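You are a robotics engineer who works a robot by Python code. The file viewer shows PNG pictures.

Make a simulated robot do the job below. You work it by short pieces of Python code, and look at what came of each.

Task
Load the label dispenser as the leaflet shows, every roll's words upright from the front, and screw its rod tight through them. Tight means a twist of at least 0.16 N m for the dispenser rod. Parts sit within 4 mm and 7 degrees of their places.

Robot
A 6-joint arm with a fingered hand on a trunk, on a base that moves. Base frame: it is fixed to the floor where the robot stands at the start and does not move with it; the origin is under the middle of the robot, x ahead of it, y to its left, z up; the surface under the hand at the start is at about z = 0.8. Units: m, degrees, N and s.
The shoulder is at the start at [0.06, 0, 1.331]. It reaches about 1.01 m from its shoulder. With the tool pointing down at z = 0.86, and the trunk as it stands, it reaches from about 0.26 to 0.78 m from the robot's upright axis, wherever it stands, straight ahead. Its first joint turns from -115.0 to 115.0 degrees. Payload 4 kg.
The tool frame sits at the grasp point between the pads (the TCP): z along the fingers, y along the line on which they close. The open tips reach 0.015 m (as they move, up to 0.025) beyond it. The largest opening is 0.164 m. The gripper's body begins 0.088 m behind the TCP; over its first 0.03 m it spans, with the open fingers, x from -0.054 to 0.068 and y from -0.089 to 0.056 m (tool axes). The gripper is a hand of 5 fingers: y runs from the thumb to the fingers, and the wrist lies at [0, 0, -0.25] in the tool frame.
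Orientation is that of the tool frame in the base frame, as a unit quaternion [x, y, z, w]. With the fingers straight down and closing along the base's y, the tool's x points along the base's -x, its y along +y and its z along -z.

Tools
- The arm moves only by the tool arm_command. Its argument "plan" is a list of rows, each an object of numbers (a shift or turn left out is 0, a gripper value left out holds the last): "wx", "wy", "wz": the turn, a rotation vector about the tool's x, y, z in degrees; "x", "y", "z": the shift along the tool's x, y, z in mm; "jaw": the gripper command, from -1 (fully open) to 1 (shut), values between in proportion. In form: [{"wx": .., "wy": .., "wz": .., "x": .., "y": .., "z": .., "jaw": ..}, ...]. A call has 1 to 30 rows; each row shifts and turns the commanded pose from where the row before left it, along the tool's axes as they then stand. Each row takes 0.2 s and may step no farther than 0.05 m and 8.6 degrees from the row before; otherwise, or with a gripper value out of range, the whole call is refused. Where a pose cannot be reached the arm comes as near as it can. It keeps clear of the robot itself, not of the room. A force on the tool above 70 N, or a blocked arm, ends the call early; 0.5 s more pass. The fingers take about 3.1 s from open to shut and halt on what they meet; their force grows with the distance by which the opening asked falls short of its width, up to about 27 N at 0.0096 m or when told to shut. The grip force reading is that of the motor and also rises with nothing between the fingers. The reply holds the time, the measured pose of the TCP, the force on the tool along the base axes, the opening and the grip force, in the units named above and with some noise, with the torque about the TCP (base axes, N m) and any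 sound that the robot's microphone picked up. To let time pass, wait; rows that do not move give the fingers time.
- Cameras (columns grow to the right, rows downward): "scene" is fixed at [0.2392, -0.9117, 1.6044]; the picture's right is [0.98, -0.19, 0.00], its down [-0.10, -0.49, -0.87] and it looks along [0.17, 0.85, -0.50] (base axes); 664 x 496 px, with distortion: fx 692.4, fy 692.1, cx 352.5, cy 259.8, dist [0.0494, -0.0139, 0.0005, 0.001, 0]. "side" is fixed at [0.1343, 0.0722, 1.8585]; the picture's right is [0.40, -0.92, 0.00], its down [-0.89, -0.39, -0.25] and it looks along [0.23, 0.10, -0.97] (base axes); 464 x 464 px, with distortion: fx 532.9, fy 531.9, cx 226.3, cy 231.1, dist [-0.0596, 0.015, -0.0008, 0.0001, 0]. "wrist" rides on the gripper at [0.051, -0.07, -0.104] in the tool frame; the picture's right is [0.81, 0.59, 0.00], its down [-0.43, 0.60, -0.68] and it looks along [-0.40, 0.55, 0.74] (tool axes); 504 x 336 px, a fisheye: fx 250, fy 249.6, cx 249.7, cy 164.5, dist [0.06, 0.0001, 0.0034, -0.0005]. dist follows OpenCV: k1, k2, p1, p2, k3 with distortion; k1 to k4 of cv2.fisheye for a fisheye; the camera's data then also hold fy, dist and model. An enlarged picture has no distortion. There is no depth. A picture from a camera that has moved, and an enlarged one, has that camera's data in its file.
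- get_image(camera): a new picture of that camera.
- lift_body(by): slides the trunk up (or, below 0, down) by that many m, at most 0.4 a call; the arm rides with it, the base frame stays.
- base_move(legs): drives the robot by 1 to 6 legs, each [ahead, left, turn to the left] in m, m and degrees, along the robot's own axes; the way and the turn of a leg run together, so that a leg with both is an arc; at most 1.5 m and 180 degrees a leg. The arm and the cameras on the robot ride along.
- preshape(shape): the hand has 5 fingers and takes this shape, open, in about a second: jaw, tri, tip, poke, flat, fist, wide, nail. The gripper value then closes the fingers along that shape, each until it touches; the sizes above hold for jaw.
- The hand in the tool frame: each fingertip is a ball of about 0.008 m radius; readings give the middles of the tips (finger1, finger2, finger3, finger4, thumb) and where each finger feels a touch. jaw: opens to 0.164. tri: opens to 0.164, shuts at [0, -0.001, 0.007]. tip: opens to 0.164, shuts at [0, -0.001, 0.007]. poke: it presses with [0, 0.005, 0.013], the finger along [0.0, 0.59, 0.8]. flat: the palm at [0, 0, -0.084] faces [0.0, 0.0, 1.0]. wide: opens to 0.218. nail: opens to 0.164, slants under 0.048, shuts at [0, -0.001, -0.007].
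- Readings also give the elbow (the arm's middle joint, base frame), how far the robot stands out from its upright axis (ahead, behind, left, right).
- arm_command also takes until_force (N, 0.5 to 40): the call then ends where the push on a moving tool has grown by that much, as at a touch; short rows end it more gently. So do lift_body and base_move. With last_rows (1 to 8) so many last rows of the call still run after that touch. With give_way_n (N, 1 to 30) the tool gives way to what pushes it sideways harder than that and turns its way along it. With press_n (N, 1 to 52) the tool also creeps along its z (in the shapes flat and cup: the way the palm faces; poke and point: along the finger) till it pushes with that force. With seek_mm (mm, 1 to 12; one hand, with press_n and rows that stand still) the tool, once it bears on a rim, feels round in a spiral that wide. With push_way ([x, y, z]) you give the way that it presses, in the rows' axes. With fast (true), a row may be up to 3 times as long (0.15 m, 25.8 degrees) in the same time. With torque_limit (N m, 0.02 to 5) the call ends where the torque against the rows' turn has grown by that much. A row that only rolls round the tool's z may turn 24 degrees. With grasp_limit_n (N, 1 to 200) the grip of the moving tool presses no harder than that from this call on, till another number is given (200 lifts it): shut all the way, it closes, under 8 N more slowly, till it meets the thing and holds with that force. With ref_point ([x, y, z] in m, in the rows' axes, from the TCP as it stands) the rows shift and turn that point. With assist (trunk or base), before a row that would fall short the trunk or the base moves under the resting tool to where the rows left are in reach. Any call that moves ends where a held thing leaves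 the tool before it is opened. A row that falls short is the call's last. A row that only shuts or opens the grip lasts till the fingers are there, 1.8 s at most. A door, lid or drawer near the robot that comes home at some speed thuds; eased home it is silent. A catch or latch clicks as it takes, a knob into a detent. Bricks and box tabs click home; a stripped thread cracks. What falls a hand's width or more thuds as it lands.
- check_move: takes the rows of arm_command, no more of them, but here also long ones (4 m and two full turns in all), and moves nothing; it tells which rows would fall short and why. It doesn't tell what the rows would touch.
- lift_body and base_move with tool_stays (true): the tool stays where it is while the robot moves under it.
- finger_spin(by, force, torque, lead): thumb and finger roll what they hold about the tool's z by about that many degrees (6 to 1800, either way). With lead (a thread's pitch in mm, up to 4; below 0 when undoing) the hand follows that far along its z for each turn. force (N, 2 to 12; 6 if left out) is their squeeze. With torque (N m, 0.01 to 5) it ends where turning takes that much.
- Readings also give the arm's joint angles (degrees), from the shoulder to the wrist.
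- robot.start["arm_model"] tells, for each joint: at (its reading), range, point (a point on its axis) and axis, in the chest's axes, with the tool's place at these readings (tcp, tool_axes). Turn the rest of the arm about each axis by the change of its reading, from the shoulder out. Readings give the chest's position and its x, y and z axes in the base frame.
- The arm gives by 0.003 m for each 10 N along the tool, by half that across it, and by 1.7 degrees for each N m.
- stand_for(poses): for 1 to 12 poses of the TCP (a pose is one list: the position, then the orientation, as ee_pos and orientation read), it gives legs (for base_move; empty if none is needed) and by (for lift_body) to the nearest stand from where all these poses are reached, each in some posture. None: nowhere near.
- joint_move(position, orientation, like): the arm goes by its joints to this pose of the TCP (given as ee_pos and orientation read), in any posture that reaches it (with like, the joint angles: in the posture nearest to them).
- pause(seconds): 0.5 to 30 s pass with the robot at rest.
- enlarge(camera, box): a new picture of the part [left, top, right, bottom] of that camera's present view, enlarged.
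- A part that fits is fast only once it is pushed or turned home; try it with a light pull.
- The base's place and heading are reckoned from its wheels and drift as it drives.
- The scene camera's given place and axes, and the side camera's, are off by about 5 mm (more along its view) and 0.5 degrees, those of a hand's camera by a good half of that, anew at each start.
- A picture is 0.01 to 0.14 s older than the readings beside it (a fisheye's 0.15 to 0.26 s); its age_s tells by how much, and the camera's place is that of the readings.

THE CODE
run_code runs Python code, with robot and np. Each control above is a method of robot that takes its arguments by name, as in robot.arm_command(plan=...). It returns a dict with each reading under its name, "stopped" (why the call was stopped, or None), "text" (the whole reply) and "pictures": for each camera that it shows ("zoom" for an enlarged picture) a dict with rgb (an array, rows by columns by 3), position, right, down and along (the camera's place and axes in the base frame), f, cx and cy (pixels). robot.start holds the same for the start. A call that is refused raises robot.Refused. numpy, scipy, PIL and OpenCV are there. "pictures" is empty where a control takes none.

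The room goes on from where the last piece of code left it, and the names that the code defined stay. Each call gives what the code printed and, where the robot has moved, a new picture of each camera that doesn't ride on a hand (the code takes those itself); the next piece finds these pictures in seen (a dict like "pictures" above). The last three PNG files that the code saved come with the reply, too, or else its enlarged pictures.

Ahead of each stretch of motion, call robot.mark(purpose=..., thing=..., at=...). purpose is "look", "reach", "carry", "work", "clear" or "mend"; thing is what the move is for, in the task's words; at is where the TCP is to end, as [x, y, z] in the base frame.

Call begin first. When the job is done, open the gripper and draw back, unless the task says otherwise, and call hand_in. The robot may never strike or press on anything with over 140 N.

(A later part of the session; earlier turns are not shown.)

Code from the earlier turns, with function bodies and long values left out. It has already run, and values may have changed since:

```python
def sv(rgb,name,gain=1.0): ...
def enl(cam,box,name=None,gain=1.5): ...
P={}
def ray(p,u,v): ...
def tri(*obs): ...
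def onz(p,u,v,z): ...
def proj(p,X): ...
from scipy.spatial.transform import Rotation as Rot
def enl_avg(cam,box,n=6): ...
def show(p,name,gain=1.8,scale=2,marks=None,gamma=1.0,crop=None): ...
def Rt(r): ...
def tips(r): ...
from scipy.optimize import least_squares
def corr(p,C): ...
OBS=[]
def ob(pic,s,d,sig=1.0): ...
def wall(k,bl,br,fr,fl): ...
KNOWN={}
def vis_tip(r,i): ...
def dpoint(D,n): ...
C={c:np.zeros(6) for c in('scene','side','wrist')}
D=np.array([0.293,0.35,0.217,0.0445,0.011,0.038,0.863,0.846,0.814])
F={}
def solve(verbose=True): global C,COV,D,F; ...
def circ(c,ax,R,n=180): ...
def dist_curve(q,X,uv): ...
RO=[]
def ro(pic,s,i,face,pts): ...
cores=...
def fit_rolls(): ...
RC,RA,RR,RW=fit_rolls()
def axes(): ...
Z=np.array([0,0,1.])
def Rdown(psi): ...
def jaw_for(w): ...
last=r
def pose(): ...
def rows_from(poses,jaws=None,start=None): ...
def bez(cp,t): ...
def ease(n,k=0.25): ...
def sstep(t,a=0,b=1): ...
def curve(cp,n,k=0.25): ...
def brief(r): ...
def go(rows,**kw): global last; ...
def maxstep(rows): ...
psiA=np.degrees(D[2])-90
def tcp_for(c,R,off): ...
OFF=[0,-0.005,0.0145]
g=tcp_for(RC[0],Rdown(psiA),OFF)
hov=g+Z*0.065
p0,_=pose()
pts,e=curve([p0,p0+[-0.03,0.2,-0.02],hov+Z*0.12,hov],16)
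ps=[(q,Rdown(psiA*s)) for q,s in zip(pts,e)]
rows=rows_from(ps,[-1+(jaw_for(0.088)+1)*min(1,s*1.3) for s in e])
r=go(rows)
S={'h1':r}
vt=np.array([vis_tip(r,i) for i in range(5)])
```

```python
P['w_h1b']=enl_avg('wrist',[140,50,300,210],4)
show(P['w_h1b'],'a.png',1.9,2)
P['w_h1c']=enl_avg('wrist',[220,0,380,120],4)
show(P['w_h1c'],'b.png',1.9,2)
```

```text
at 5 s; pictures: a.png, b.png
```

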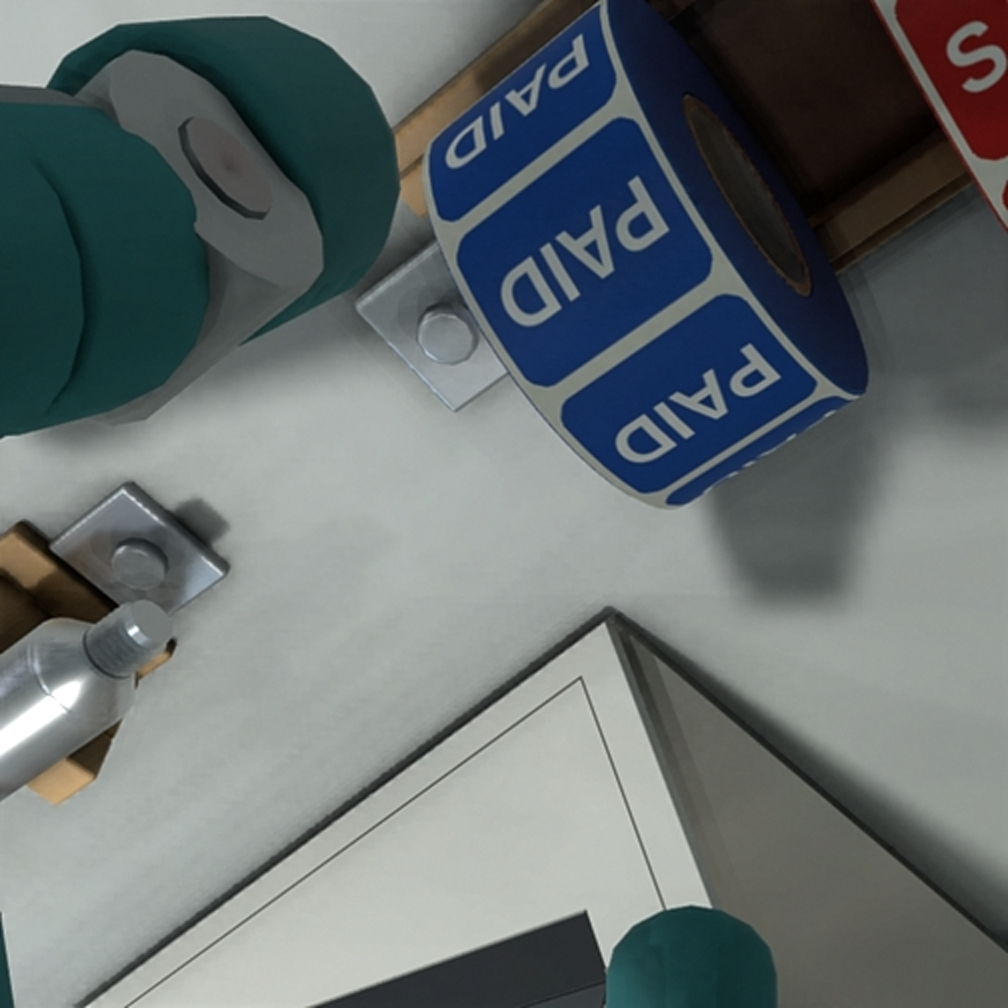

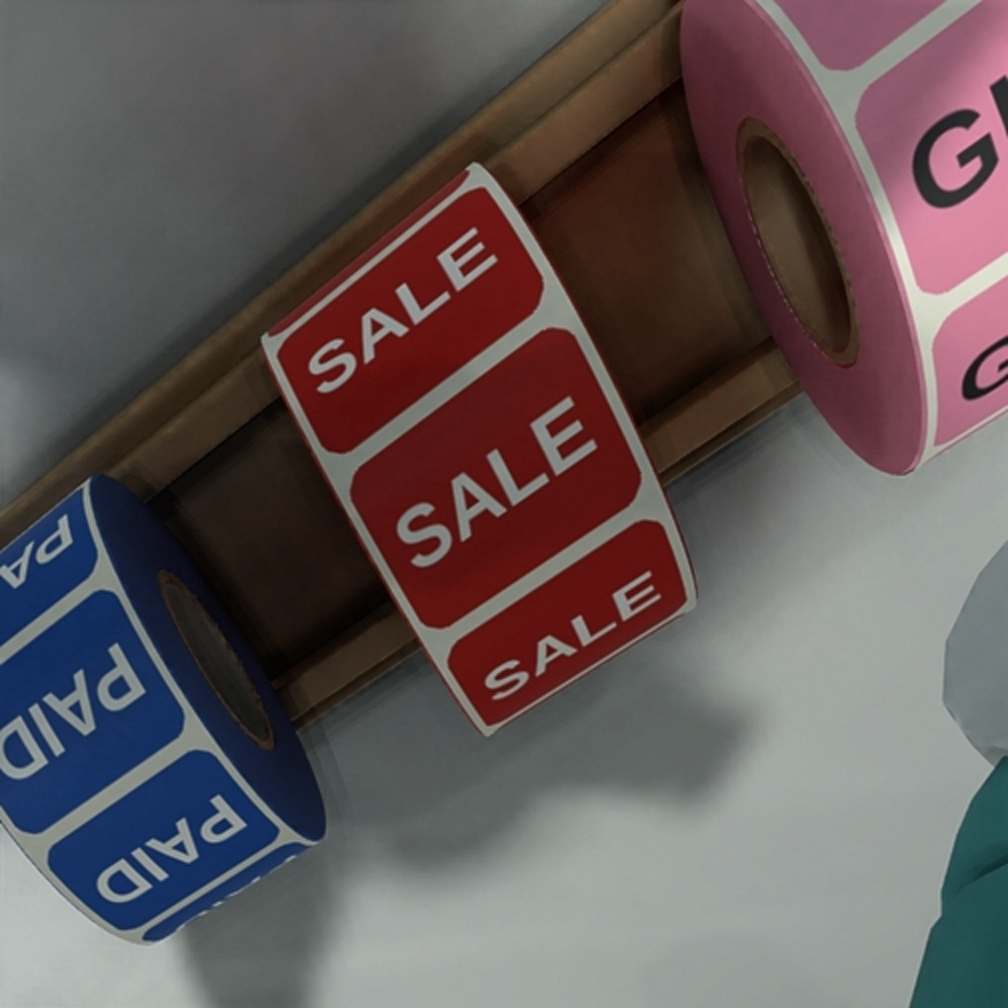

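```python
ob('w_h1b',2,{'rscrew':(444,337),'lbl':(582,678),'rtip':(150,622)},1.0)
ob('w_h1c',2,{'pink':(798,241)},1.5);ob('s_r1',2,{'pink':(688,522)})
for i in range(5): KNOWN[f't1_{i}']=vis_tip(S['h1'],i)
ob('c_h1',2,{'t1_4':(463,755),'t1_2':(886,738),'t1_1':(781,618),'t1_3':(716,897)},3)
solve()
RO[:]=[o for o in RO if not(o[0]=='c_r' and abs(o[3][0]-379.75)<.1 and o[2]==-1 and o[1]==0)]
ro('w_h1b',2,0,-1,[(423,185),(480,334),(590,468)]);ro('w_h1b',2,0,1,[(868,365),(820,238),(700,72)])
ro('w_h1c',2,1,-1,[(262,342),(345,505),(480,730)]);ro('w_h1c',2,1,1,[(545,252),(630,418),(696,590)])
ro('w_h1c',2,2,-1,[(681,50),(740,270),(895,474)])
cores+=[('w_h1c',2,2,(798,241))]
def fit_rolls():
    Q={k:corr(P[k],C) for k in {o[0] for o in RO}}
    def un(x):
        a=np.array([-np.sin(x[3]),np.cos(x[3]),0]);return [x[:3]+a*s for s in(0,x[6],x[7],x[8])],a,x[4],x[5]
    def res(x):
        cs,a,R,w=un(x)
        o=[dist_curve(Q[p],circ(cs[i]+a*f*w/2,a,R),uv) for p,i,f,uv in RO]
        for p,s,i,uv in cores:o+=list(proj(Q[p],cs[i]-a*w/2)[0]-((np.array(uv)+.5)/s-.5))
        return np.array(o)
    s=least_squares(res,[.4616,.2937,.8366,.22,.028,.028,.054,.108,.162],x_scale='jac',loss='soft_l1')
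    print(s.x,np.degrees(s.x[3]),s.fun.round(1));return un(s.x)
RC,RA,RR,RW=fit_rolls();print(np.array(RC));A,B=axes()
```

```text
cost 26.853034342425453 101
{'scene': array([ 3.0724,  1.9881,  0.8859,  0.0788, -0.4414, -0.2667]), 'side': array([ 0.8308,  1.9683,  2.0053, -0.2041,  0.1832,  0.1579]), 'wrist': array([ 0.2835, -1.2762,  3.0766,  0.1609,  0.0154,  0.1042])}
D [0.2864 0.3422 0.2198 0.044  0.0101 0.0375 0.868  0.8521 0.8198] 12.59364934311711 sd [0.8644 1.1402 2.1881 0.1227 0.1213 0.1365 0.9019 0.9427 1.0013]
blue [0.4638 0.2801 0.8358] [0.7 1.  1. ]
dscrew [0.3091 0.2389 0.8072] [0.9 1.  1. ]
knob [ 0.5291 -0.0121  0.8337] [0.7 0.9 1.1]
lbl [0.5377 0.2429 0.8127] [0.7 0.9 1.2]
lc1 [0.6001 0.0523 0.8128] [0.7 0.9 1.2]
lc2 [0.6008 0.0507 0.8124] [0.7 0.9 1.2]
pfl [0.4782 0.149  0.8332] [0.6 0.8 1.1]
pfr [0.5043 0.0316 0.8331] [0.7 0.8 1. ]
pink [0.4183 0.3669 0.9083] [12.6 13.3 42.7]
rscrew [0.4699 0.2525 0.806 ] [0.6 0.9 1. ]
rtip [0.4838 0.1927 0.8329] [0.6 0.8 1. ]
sock [0.4207 0.047  0.8241] [0.7 0.9 1. ]
[('w_o', 'knob', [-2.0, -1.2])]
[0.4606 0.2948 0.8354 0.2171 0.0284 0.03   0.0563 0.1123 0.1822] 12.441591265555548 [ -2.6  -0.8  -2.8  -0.6  -0.3   0.8   0.1  -0.3  -0.3  -0.9   0.6   0.2  -0.5  -1.    0.8   9.6  16.3   8.9  15.2   0.2  -0.3  -0.7   0.4   0.4
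   1.1  -0.4  -0.5   1.5   0.9   1.2  -0.1  -0.9   1.3   1.4   0.3   2.2 -39.2   6.4   7.9  -0.6   0.7  -1.2  -2.4  -1.4  -0.5  -0.    0.6  -0.
   1.3   2.3  -3.2   1.3  -3.3  -1.   -0.8  -0.   -0.5   0.7   0.5   0.7   0.2   0.2  -1.2   0.9  -1.1   0.8  -1.2   1.3 -39.4  -6.6  -0.1   0.7
  -0.4  -0.6  -1.5   5. ]
[[0.4606 0.2948 0.8354]
 [0.4485 0.3498 0.8354]
 [0.4364 0.4045 0.8354]
 [0.4214 0.4727 0.8354]]
at 5 s; pictures: none, as the robot has not moved
```

```python
def fit_rolls(x0):
    Q={k:corr(P[k],C) for k in {o[0] for o in RO}}
    def un(x):
        a=np.array([-np.sin(x[3]),np.cos(x[3]),0]);return [x[:3]+a*s for s in(0,x[6],x[7],x[8])],a,x[4],x[5]
    def res(x):
        cs,a,R,w=un(x)
        o=[dist_curve(Q[p],circ(cs[i]+a*f*w/2,a,R),uv) for p,i,f,uv in RO]
        for p,s,i,uv in cores:o+=list(proj(Q[p],cs[i]-a*w/2)[0]-((np.array(uv)+.5)/s-.5))
        return np.array(o)
    s=least_squares(res,x0,x_scale='jac',loss='soft_l1')
    print(s.x,np.degrees(s.x[3]),np.abs(s.fun).max());return un(s.x)
RC,RA,RR,RW=fit_rolls([0.4606,0.2948,0.8354,0.2171,0.0285,0.03,0.056,0.112,0.168]);print(np.array(RC))
assert abs(np.linalg.norm(RC[3]-RC[0])-0.168)<0.002
psiA=12.5-90;psiB=psiA+180
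OFF=[0,-0.005,0.0155]
g=tcp_for(RC[0],Rdown(psiA),OFF)
p0,_=pose()
pts,e=curve([p0,g+Z*0.04,g],7)
rows=rows_from([(q,Rdown(psiA)) for q in pts])
robot.mark(purpose='reach',thing='blue roll',at=g.tolist())
r=go(rows,until_force=4)
P['c_g1']=enl_avg('scene',[290,220,410,310],3);show(P['c_g1'],'a.png',2,2)
P['w_g1']=enl_avg('wrist',[84,0,420,336],3);show(P['w_g1'],'b.png',1.9,2)
```

```text
[0.4607 0.2948 0.8354 0.2187 0.0286 0.0298 0.0564 0.1123 0.1678] 12.53004683505163 4.656995988066285
[[0.4607 0.2948 0.8354]
 [0.4485 0.3498 0.8354]
 [0.4364 0.4044 0.8354]
 [0.4243 0.4586 0.8354]]
t 8.1 stop None pos [0.4657, 0.2955, 0.8519] q [0.626, 0.78, 0.0, -0.001] F [-0.1, 0.8, 0.1] T [0.0, -0.02, 0.01] w 0.0875 gf 0.2
 tips [[109.3, -35.7, -7.5], [29.9, 42.1, 6.0], [-29.8, 42.4, 6.4], [-113.3, -37.0, -11.2], [0.2, -51.8, 6.7]] J [-35.9, 60.6, 0.0, 99.8, 0.4, 19.5, 23.1]
  joints allow a turn about the tool's z of : [150.0, -190.0]
at 8 s; pictures: scene, side, a.png, b.png
```

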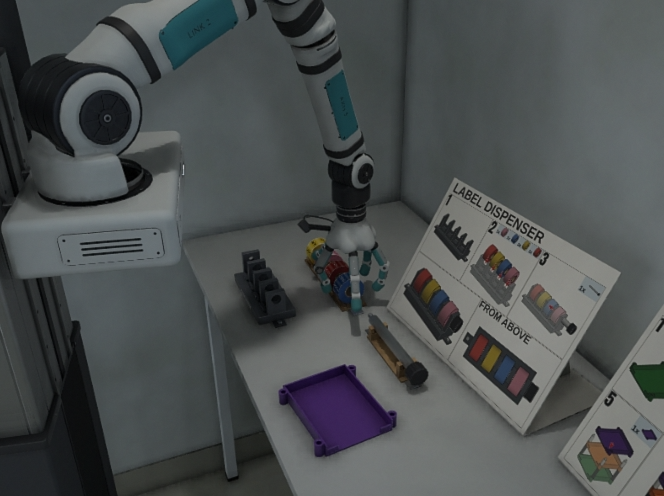

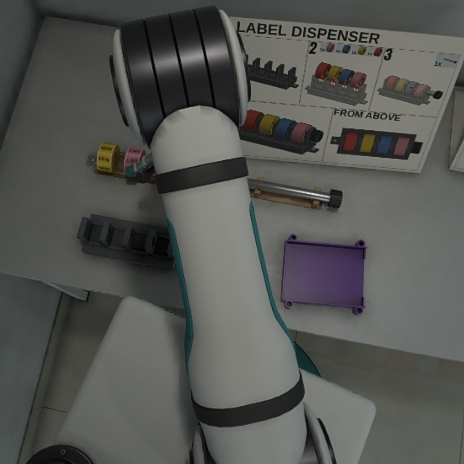

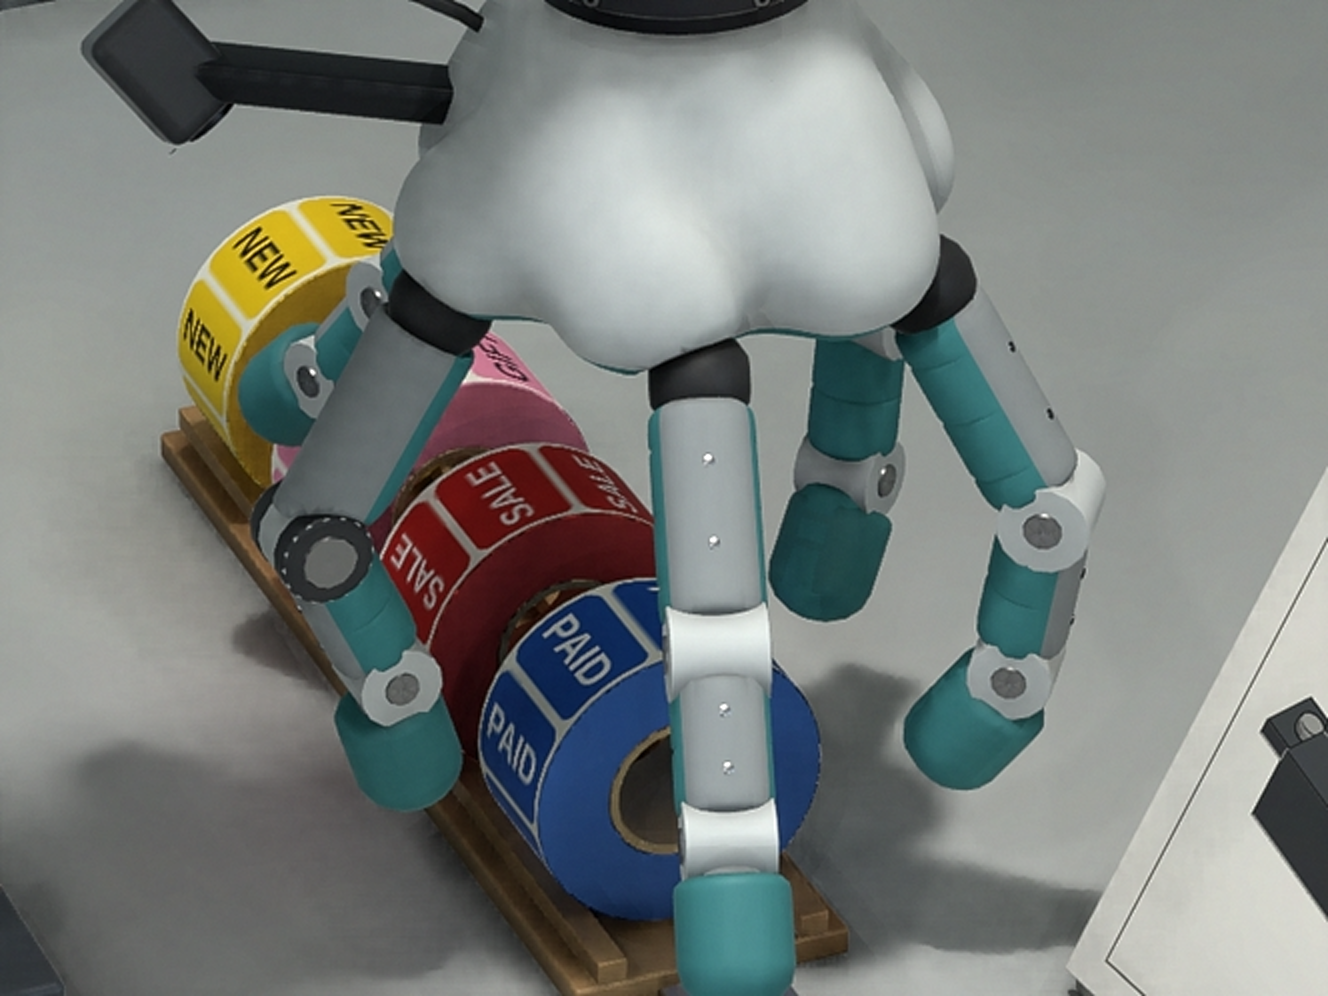

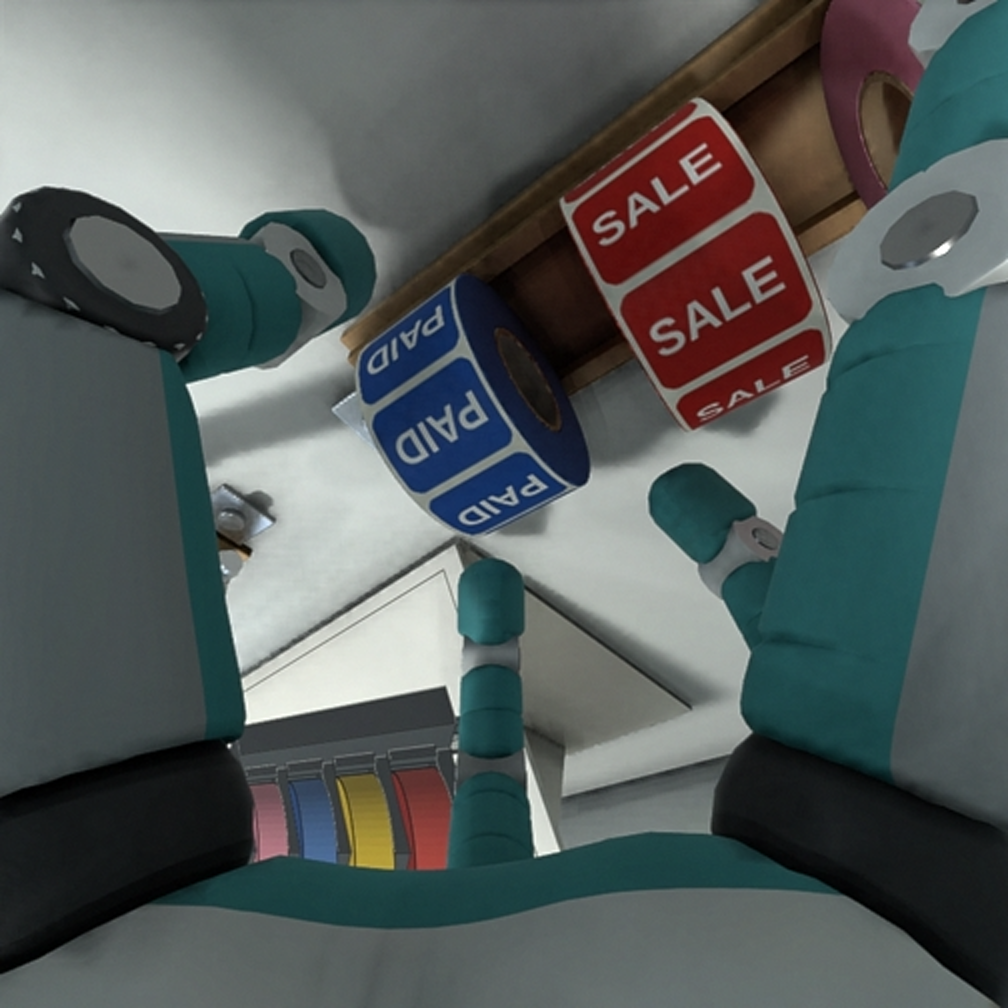

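```python
r=go([{'jaw':1.0}],grasp_limit_n=9)
P['c_g1']=enl_avg('scene',[290,220,410,310],3);show(P['c_g1'],'a.png',2,2,proj(corr(P['c_g1'],C),circ(RC[0]-RA*RW/2,RA,RR,60)))
P['w_g1']=enl_avg('wrist',[170,60,350,240],3);show(P['w_g1'],'b.png',2.2,2,proj(corr(P['w_g1'],C),np.vstack([circ(c+RA*f*RW/2,RA,RR,60) for c in RC[:2] for f in(-1,1)])))
```

```text
t 10.0 stop None pos [0.4654, 0.2953, 0.8522] q [0.626, 0.78, 0.001, 0.0] F [0.0, 0.3, 0.6] T [-0.02, -0.01, 0.0] w 0.0549 gf 8.7
 tips [[108.2, -35.1, -6.7], [20.3, 27.6, 7.0], [-20.3, 27.3, 6.7], [-111.0, -35.8, -8.0], [-0.6, -37.4, 5.5]] J [-35.9, 60.5, 0.0, 99.8, 0.4, 19.4, 23.1]
  mean force : [-0.26, -0.01, 0.18]
  touch : [None, [0.016, 0.0234, 0.0078], [-0.0147, 0.0245, 0.0067], None, [-0.0005, -0.0315, 0.0083]]
  joints allow a turn about the tool's z of : [150.0, -190.0]
at 10 s; pictures: scene, side, a.png, b.png
```

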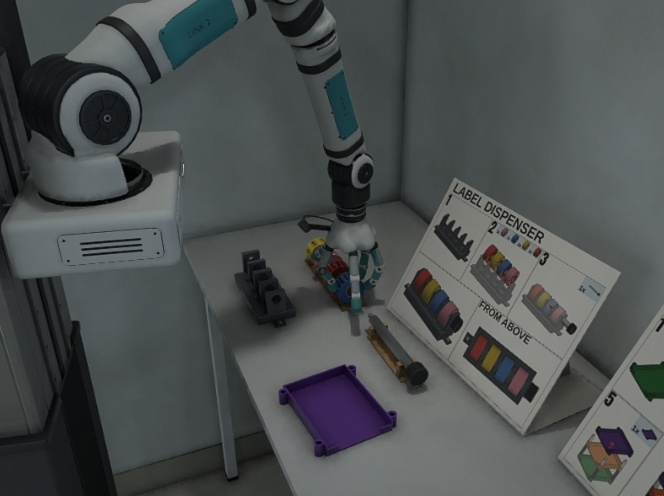

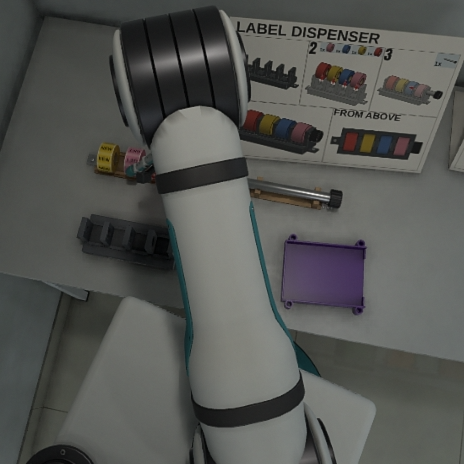

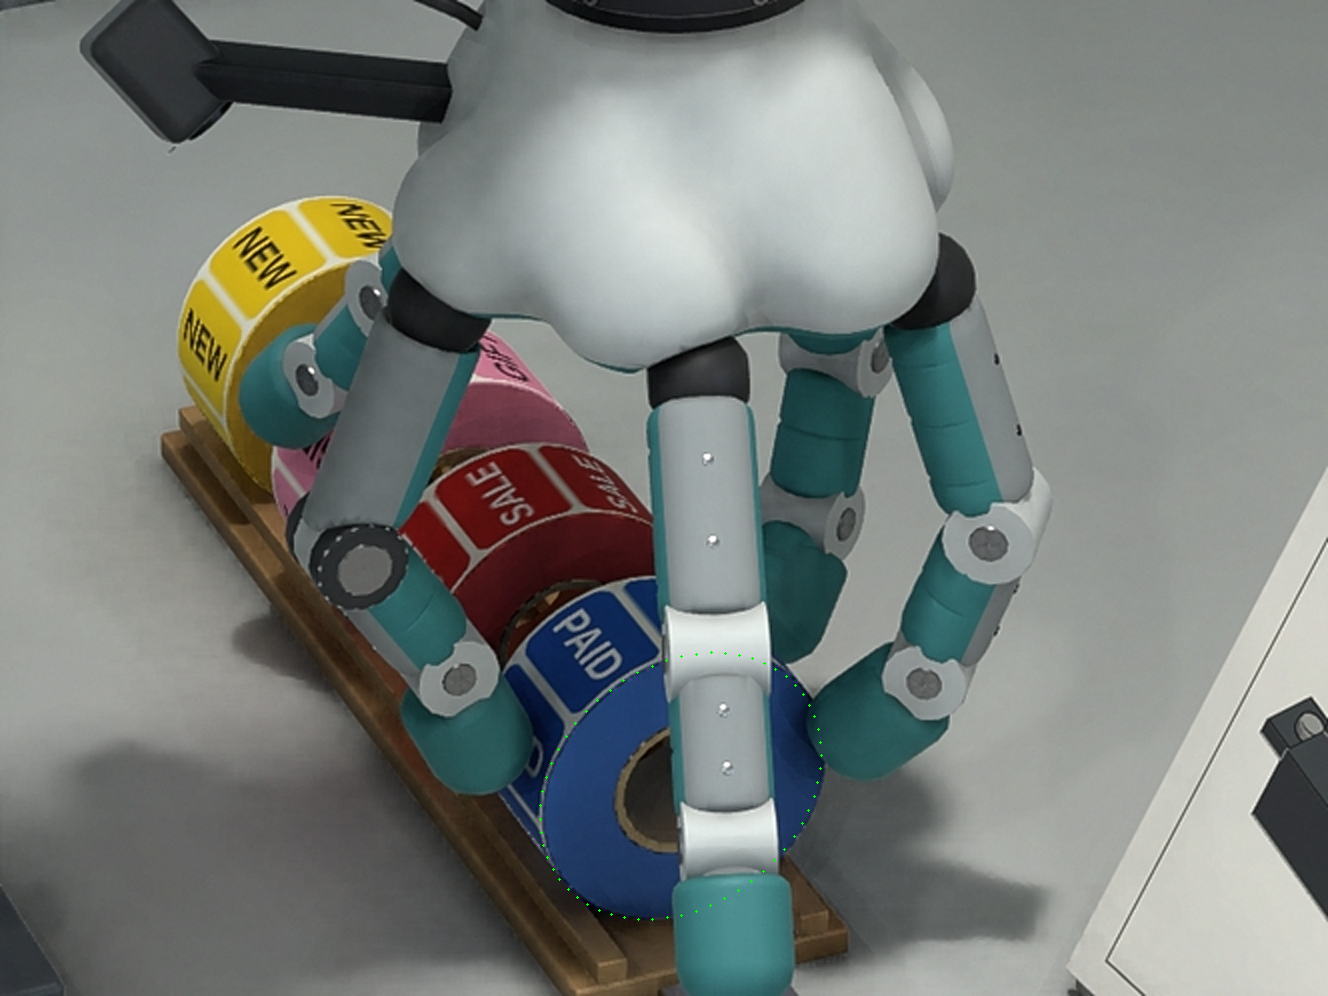

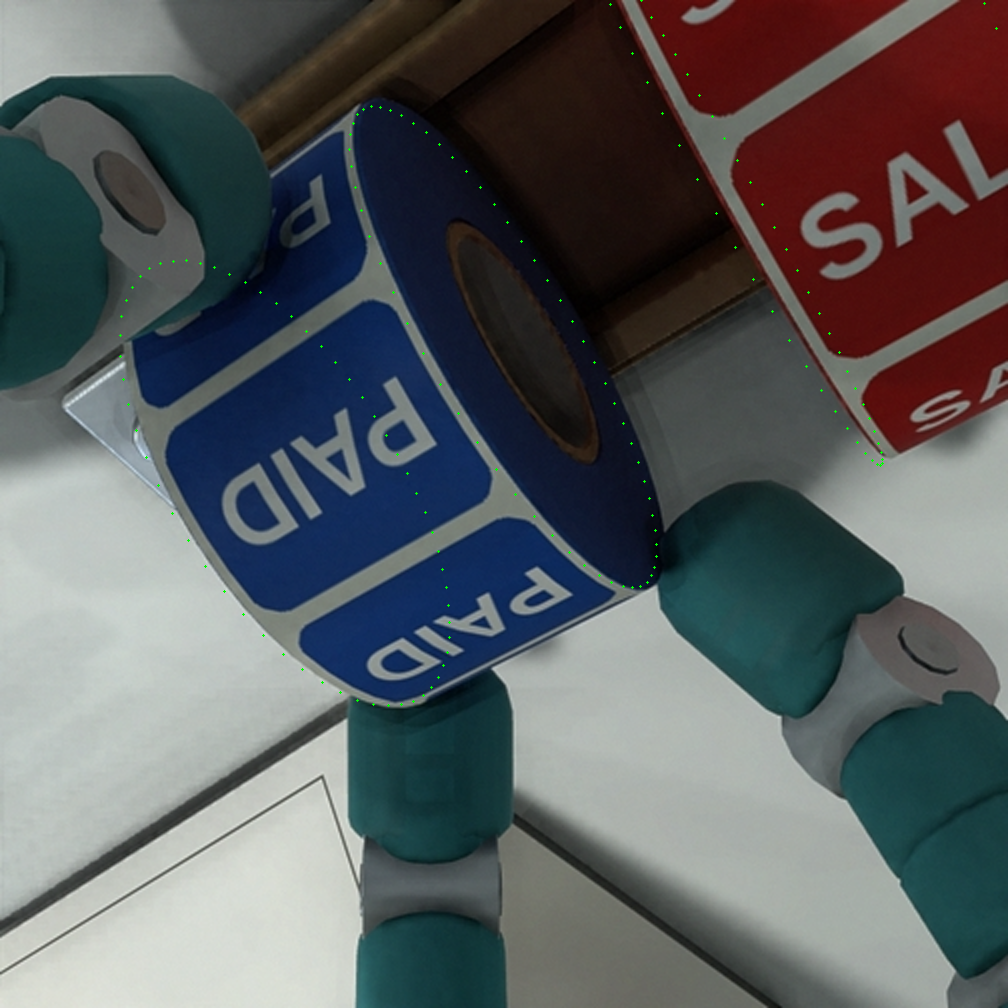

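```python
def slot(j,z=None): return np.array([D[0],D[1],0])+A*(2.5-j)*D[3]+Z*(D[7] if z is None else z)
def disp_pts(n=12):
    out=[]
    for k in range(1,6):
        c=[dpoint(D,f'w{k}{s}') for s in('bl','br','fr','fl')]
        for i in range(4): out+=list(np.linspace(c[i],c[(i+1)%4],n if i%2 else 3))
    return np.array(out)
def roll_pts(c,a,n=60): return np.vstack([circ(c+a*f*RW/2,a,RR,n) for f in(-1,1)])
HOLD=np.array([0.0003,-0.0038,0.016])
psiD=np.degrees(D[2])-90
Rg=Rdown(psiD)
hov=tcp_for(slot(3,0.906),Rg,HOLD)
p0,_=pose()
pts,e=curve([p0,p0+Z*0.10,p0+Z*0.11,hov+Z*0.05,hov+Z*0.04,hov],14)
rows=rows_from([(q,Rg) for q in pts]);print(maxstep(rows));print(np.array(pts))
robot.mark(purpose='carry',thing='blue roll',at=tcp_for(slot(3),Rg,HOLD).tolist())
r=go(rows)
p,R=pose()
P['w_d1']=enl_avg('wrist',[150,0,400,250],4);show(P['w_d1'],'a.png',2.4,2,proj(corr(P['w_d1'],C),np.vstack([disp_pts(),roll_pts(p+R@HOLD,R[:,0])])))
P['c_d1']=enl_avg('scene',[205,220,335,325],3);show(P['c_d1'],'b.png',2.4,2,proj(corr(P['c_d1'],C),np.vstack([disp_pts(),roll_pts(p+R@HOLD,R[:,0])])))
```

```text
(np.float64(23.467500484712897), np.float64(0.1468638825579659))
[[0.4654 0.2953 0.8591]
 [0.4653 0.2953 0.8727]
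 [0.4641 0.2955 0.8929]
 [0.4588 0.2963 0.9157]
 [0.4458 0.2983 0.9349]
 [0.4263 0.3013 0.9474]
 [0.4043 0.3046 0.9548]
 [0.3814 0.3081 0.9588]
 [0.3583 0.3117 0.9605]
 [0.3351 0.3152 0.9597]
 [0.3125 0.3186 0.9549]
 [0.2975 0.3209 0.9421]
 [0.2951 0.3213 0.9289]
 [0.295  0.3213 0.922 ]]
t 13.3 stop None pos [0.2946, 0.3205, 0.9226] q [0.626, 0.78, -0.002, 0.001] F [-0.6, 0.4, -1.0] T [-0.02, 0.01, -0.01] w 0.0556 gf 9.1
 tips [[98.2, -32.0, 0.6], [20.3, 26.0, 6.0], [-19.0, 26.3, 5.5], [-89.6, -28.3, 5.2], [0.5, -35.8, 6.0]] J [-53.7, 43.6, 0.0, 124.1, -0.7, 12.5, 41.9]
  touch : [None, [0.0157, 0.0236, 0.0071], [-0.0138, 0.0242, 0.0058], None, [0.0002, -0.0312, 0.0077]]
  joints allow a turn about the tool's z of : [130.0, -210.0]
at 13 s; pictures: scene, side, a.png, b.png
```

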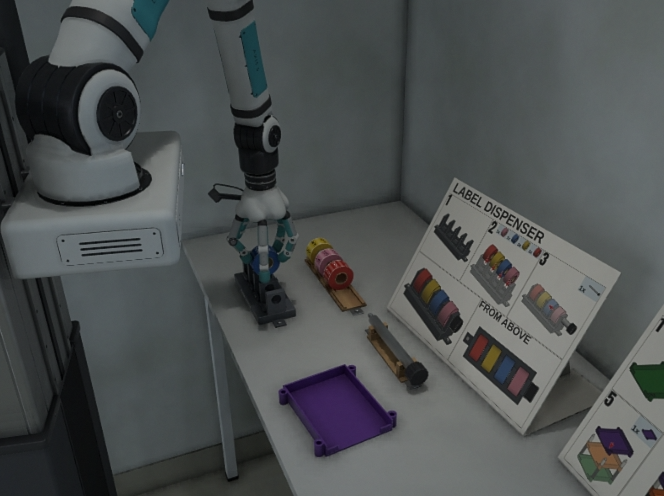

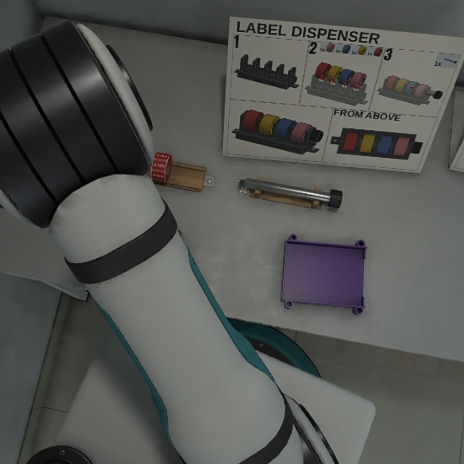

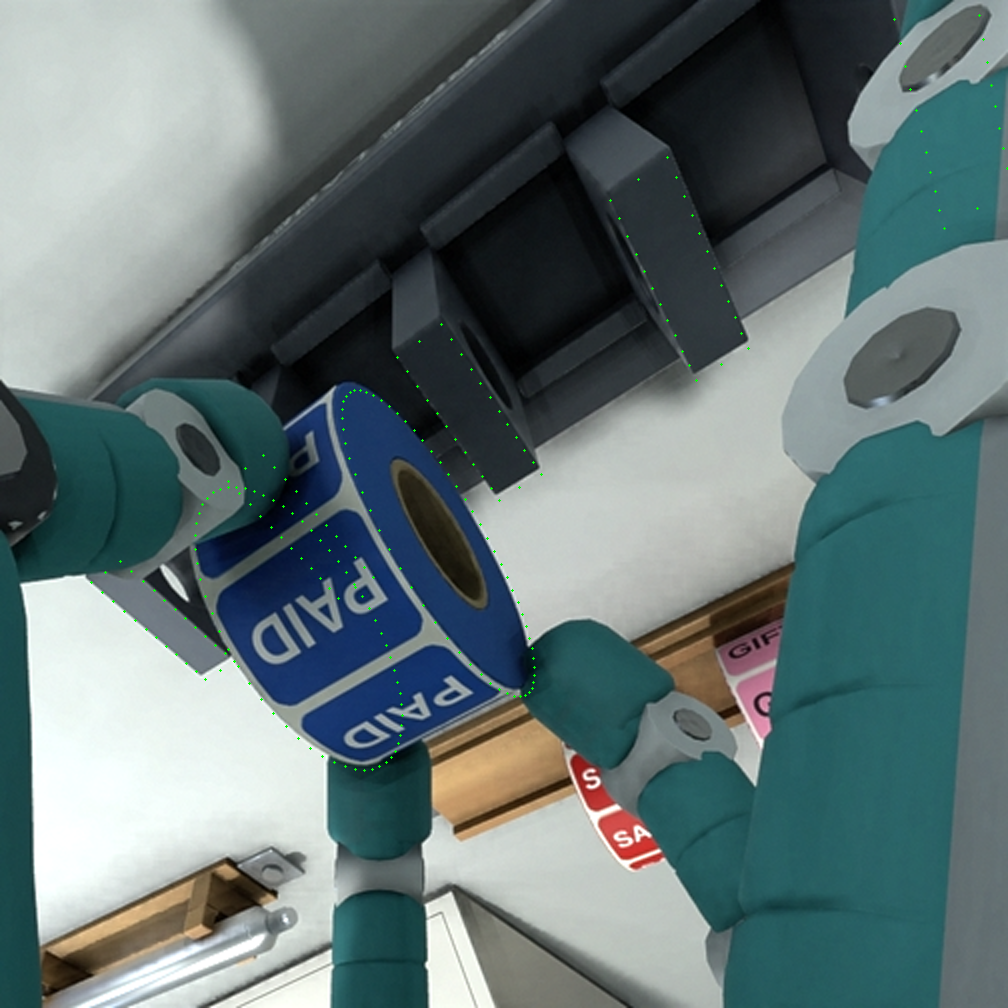

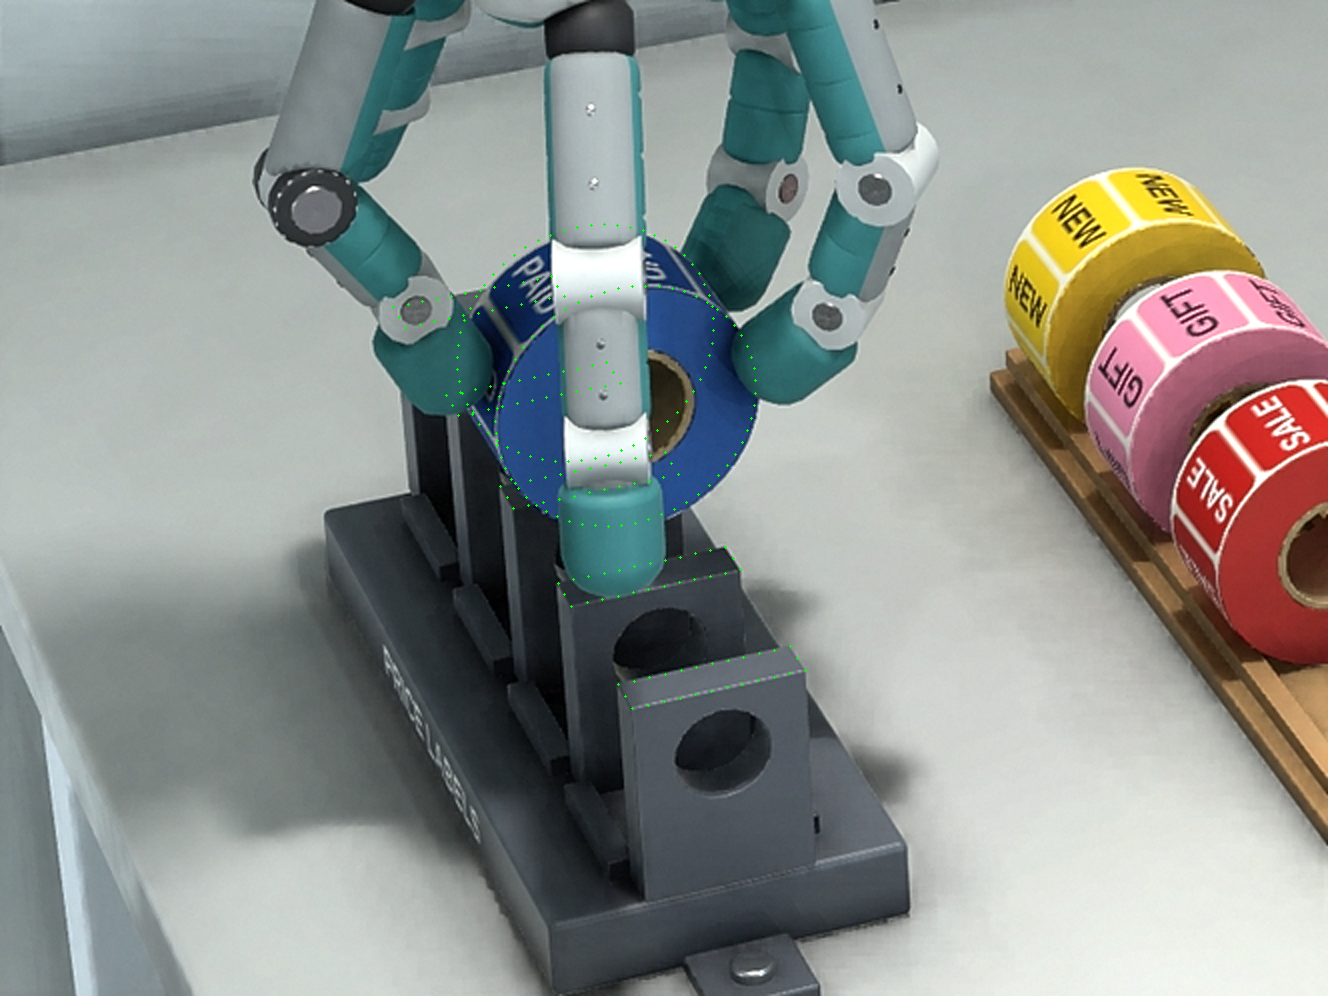

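```python
q=robot.get_image(camera='wrist');print(q['text'])
ob('w_d1',2,{'D:w2fl':(667,156),'D:w2fr':(607,197),'D:w2bl':(747,340),'D:w2br':(693,373),'D:w3fl':(441,321),'D:w3fr':(396,355),'D:w3bl':(539,467),'D:w3br':(498,493),'D:w5br':(200,674),'rtip':(287,917),'lbl':(443,910)},0.8)
OBS[:]=[o for o in OBS if o[1]!='pink'];F.pop('pink',None)
solve();A,B=axes()
```

```text
taken
cost 43.89974778929423 110
{'scene': array([ 3.0666,  2.3693, -0.0725,  0.0921, -0.453 , -0.3059]), 'side': array([-0.0807,  1.7694,  0.3336, -0.2337,  0.2294,  0.1601]), 'wrist': array([ 0.088 , -0.6098,  2.1654,  0.2374,  0.0658,  0.0989])}
D [0.286  0.3425 0.2198 0.044  0.0102 0.0374 0.8676 0.8518 0.8194] 12.594118242887951 sd [0.7876 0.9548 1.948  0.1075 0.1061 0.1254 0.8305 0.8726 0.9217]
blue [0.4636 0.2802 0.8357] [0.6 0.9 1. ]
dscrew [0.3088 0.2389 0.8069] [0.8 0.9 1. ]
knob [ 0.529  -0.0125  0.8338] [0.7 0.8 1.1]
lbl [0.5377 0.2429 0.8125] [0.7 0.7 1.1]
lc1 [0.6   0.052 0.813] [0.7 0.8 1.2]
lc2 [0.6007 0.0504 0.8126] [0.7 0.8 1.2]
pfl [0.478  0.1488 0.8331] [0.6 0.8 1. ]
pfr [0.5041 0.0313 0.8332] [0.6 0.7 1. ]
rscrew [0.4697 0.2524 0.806 ] [0.6 0.8 0.9]
rtip [0.4835 0.1923 0.8333] [0.6 0.7 0.9]
sock [0.4205 0.0467 0.8241] [0.7 0.8 1. ]
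[('w_o', 'knob', [-1.9, -1.3]), ('w_d1', 'D:w2bl', [-1.0, 1.9]), ('w_d1', 'D:w5br', [2.9, 0.3]), ('w_d1', 'rtip', [2.3, -0.9])]
at 13 s; pictures: none, as the robot has not moved
```

```python
print(robot.check_move(plan=[{'z':0}])['text']);print(tips(last))
HOLD=np.array([0.0005,-0.0038,0.016])
psiD=np.degrees(D[2])-90;Rg=Rdown(psiD)
g=tcp_for(slot(3,0.849),Rg,HOLD)
p0,_=pose()
zs=[0.916,0.906,0.896,0.886,0.877,0.872,0.869,0.8665,g[2]]
rows=rows_from([(np.r_[g[:2],z],Rg) for z in zs])
r=go(rows,until_force=3)
p,R=pose();print('roll',p+R@HOLD,slot(3))
P['w_d2']=enl_avg('wrist',[150,0,400,250],3);show(P['w_d2'],'a.png',2.4,2,proj(corr(P['w_d2'],C),np.vstack([disp_pts(),roll_pts(p+R@HOLD,R[:,0])])))
P['c_d2']=enl_avg('scene',[205,220,335,325],3);show(P['c_d2'],'b.png',2.4,2,proj(corr(P['c_d2'],C),np.vstack([roll_pts(slot(3),A)])))
```

```text
every row is in reach
fingertips at the last pose, as now bent (base frame): [[0.242, 0.41, 0.92], [0.316, 0.347, 0.915], [0.324, 0.309, 0.915], [0.285, 0.228, 0.917], [0.259, 0.314, 0.915]]
[[0.2421 0.4094 0.9217]
 [0.3156 0.3459 0.9165]
 [0.3244 0.3076 0.9171]
 [0.2864 0.2269 0.9178]
 [0.2595 0.3132 0.9167]]
t 16.8 stop stopped in row 9: the force on the tool changed by as much as was asked; the commanded pose now lies on the row's line, as far along as the tool got pos [0.295, 0.3214, 0.8654] q [0.626, 0.78, 0.001, 0.0] F [0.1, -0.6, 0.0] T [-0.01, -0.02, -0.04] w 0.0559 gf 9.1
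 tips [[98.2, -32.0, 0.6], [20.3, 26.0, 6.0], [-19.1, 27.1, 5.2], [-89.6, -28.3, 5.2], [0.5, -35.8, 6.0]] J [-53.9, 53.1, 0.0, 119.5, 0.3, 7.1, 41.2]
  touch : [None, [0.0151, 0.0246, 0.0069], [-0.0143, 0.0237, 0.0076], None, [0.0005, -0.0312, 0.0078]]
  joints allow a turn about the tool's z of : [130.0, -210.0]
  stopped in row 9 : the force on the tool changed by as much as was asked; the commanded pose now lies on the row's line, as far along as the tool got
roll [0.2912 0.3211 0.8494] [0.2908 0.321  0.8518]
at 17 s; pictures: scene, side, a.png, b.png
```

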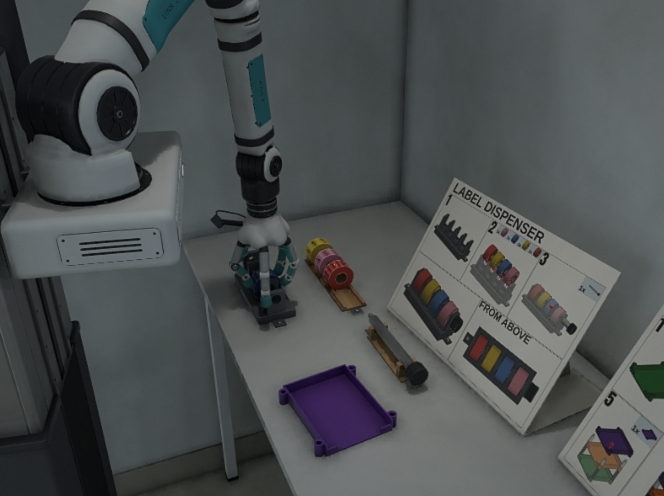

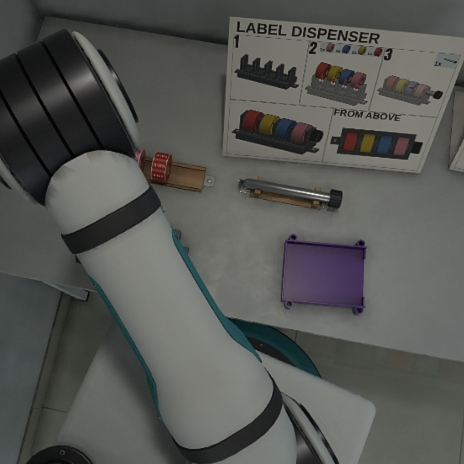

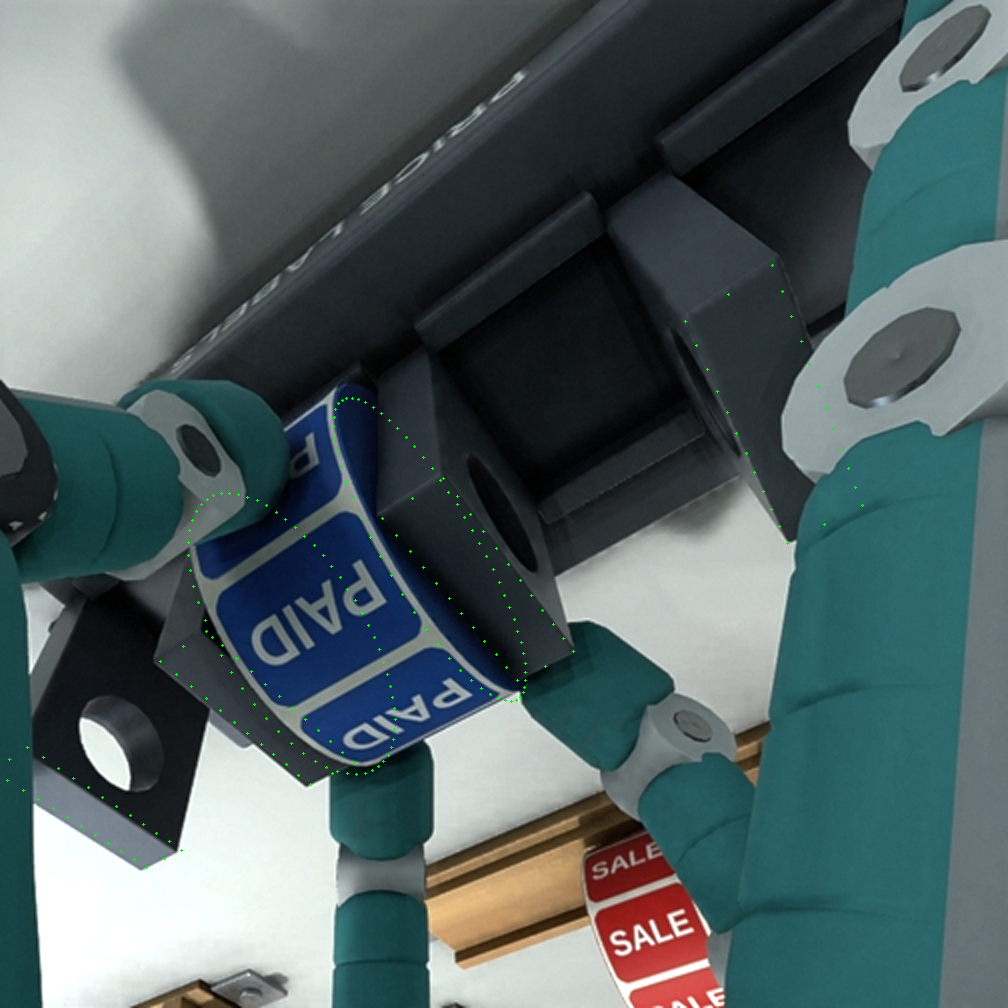

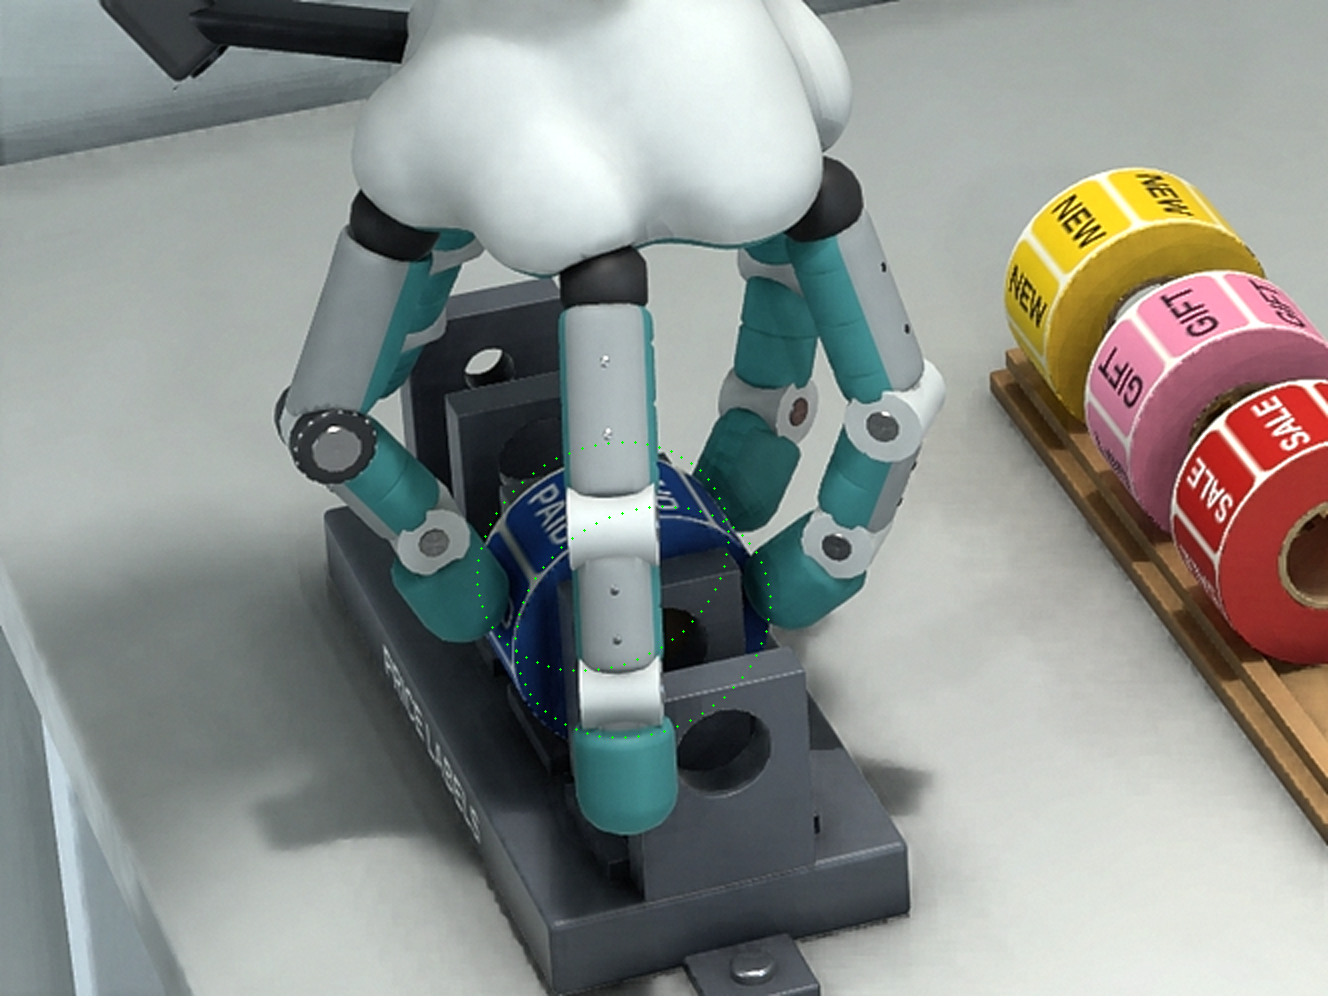

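```python
p0,R0_=pose()
robot.mark(purpose='clear',thing='blue roll',at=(p0+Z*0.05).tolist())
r=go([{'jaw':jaw_for(0.076)}],grasp_limit_n=200)
OFF=[0,-0.007,0.015]
g=tcp_for(RC[2],Rdown(psiA),OFF);p0,_=pose()
pts,e=curve([p0,p0+Z*0.09,p0+Z*0.09,g+Z*0.11,g+Z*0.10,g+Z*0.05,g],18,0.3)
print(np.array(pts))
rows=rows_from([(q,Rdown(psiA)) for q in pts],[jaw_for(0.076) if s<0.2 else jaw_for(0.090) for s in e]);print(maxstep(rows))
robot.mark(purpose='reach',thing='pink roll',at=g.tolist())
r=go(rows);print(g)
P['w_g2']=enl_avg('wrist',[150,0,400,250],3);show(P['w_g2'],'a.png',2.2,2,proj(corr(P['w_g2'],C),np.vstack([roll_pts(c,RA) for c in RC[1:]])))
P['c_d3']=enl_avg('scene',[225,215,375,330],3);show(P['c_d3'],'b.png',2.4,2,proj(corr(P['c_d3'],C),np.vstack([roll_pts(slot(3,0.849),A)])))
```

```text
t 18.5 stop None pos [0.2944, 0.3216, 0.864] q [0.626, 0.78, 0.0, -0.001] F [-0.1, -0.1, 0.8] T [-0.02, 0.01, 0.0] w 0.0763 gf 0.0
 tips [[112.2, -35.5, -9.9], [26.9, 37.4, 6.0], [-27.1, 37.0, 7.2], [-111.9, -37.0, -9.8], [0.2, -46.0, 6.3]] J [-53.8, 53.2, 0.0, 119.6, 0.5, 7.0, 40.9]
  mean force : [0.2, 0.0, 0.51]
  joints allow a turn about the tool's z of : [130.0, -210.0]
[[0.2944 0.3216 0.8692]
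 [0.2945 0.3216 0.8783]
 [0.2949 0.3219 0.8913]
 [0.2971 0.3232 0.908 ]
 [0.3053 0.3278 0.9265]
 [0.3203 0.3363 0.9388]
 [0.3379 0.3462 0.9452]
 [0.3562 0.3566 0.9482]
 [0.3747 0.3671 0.9487]
 [0.3931 0.3775 0.9469]
 [0.4111 0.3877 0.9419]
 [0.4273 0.3969 0.9319]
 [0.4381 0.403  0.9149]
 [0.4422 0.4053 0.8946]
 [0.4431 0.4058 0.8776]
 [0.4432 0.4059 0.8646]
 [0.4432 0.4059 0.8555]
 [0.4432 0.4059 0.8504]]
(np.float64(21.260056702652513), np.float64(0.11448143954370943))
t 22.6 stop None pos [0.4428, 0.4053, 0.8505] q [0.626, 0.78, 0.0, -0.001] F [0.0, 0.6, 0.0] T [-0.02, -0.02, -0.03] w 0.0895 gf 0.0
 tips [[112.3, -36.6, -10.4], [31.2, 43.1, 6.2], [-31.2, 43.1, 6.7], [-112.4, -36.8, -10.1], [-0.6, -52.9, 6.3]] J [-46.6, 65.0, 0.0, 87.9, 0.2, 26.9, 34.0]
  joints allow a turn about the tool's z of : [140.0, -200.0]
[0.4432 0.4059 0.8504]
at 23 s; pictures: scene, side, a.png, b.png
```

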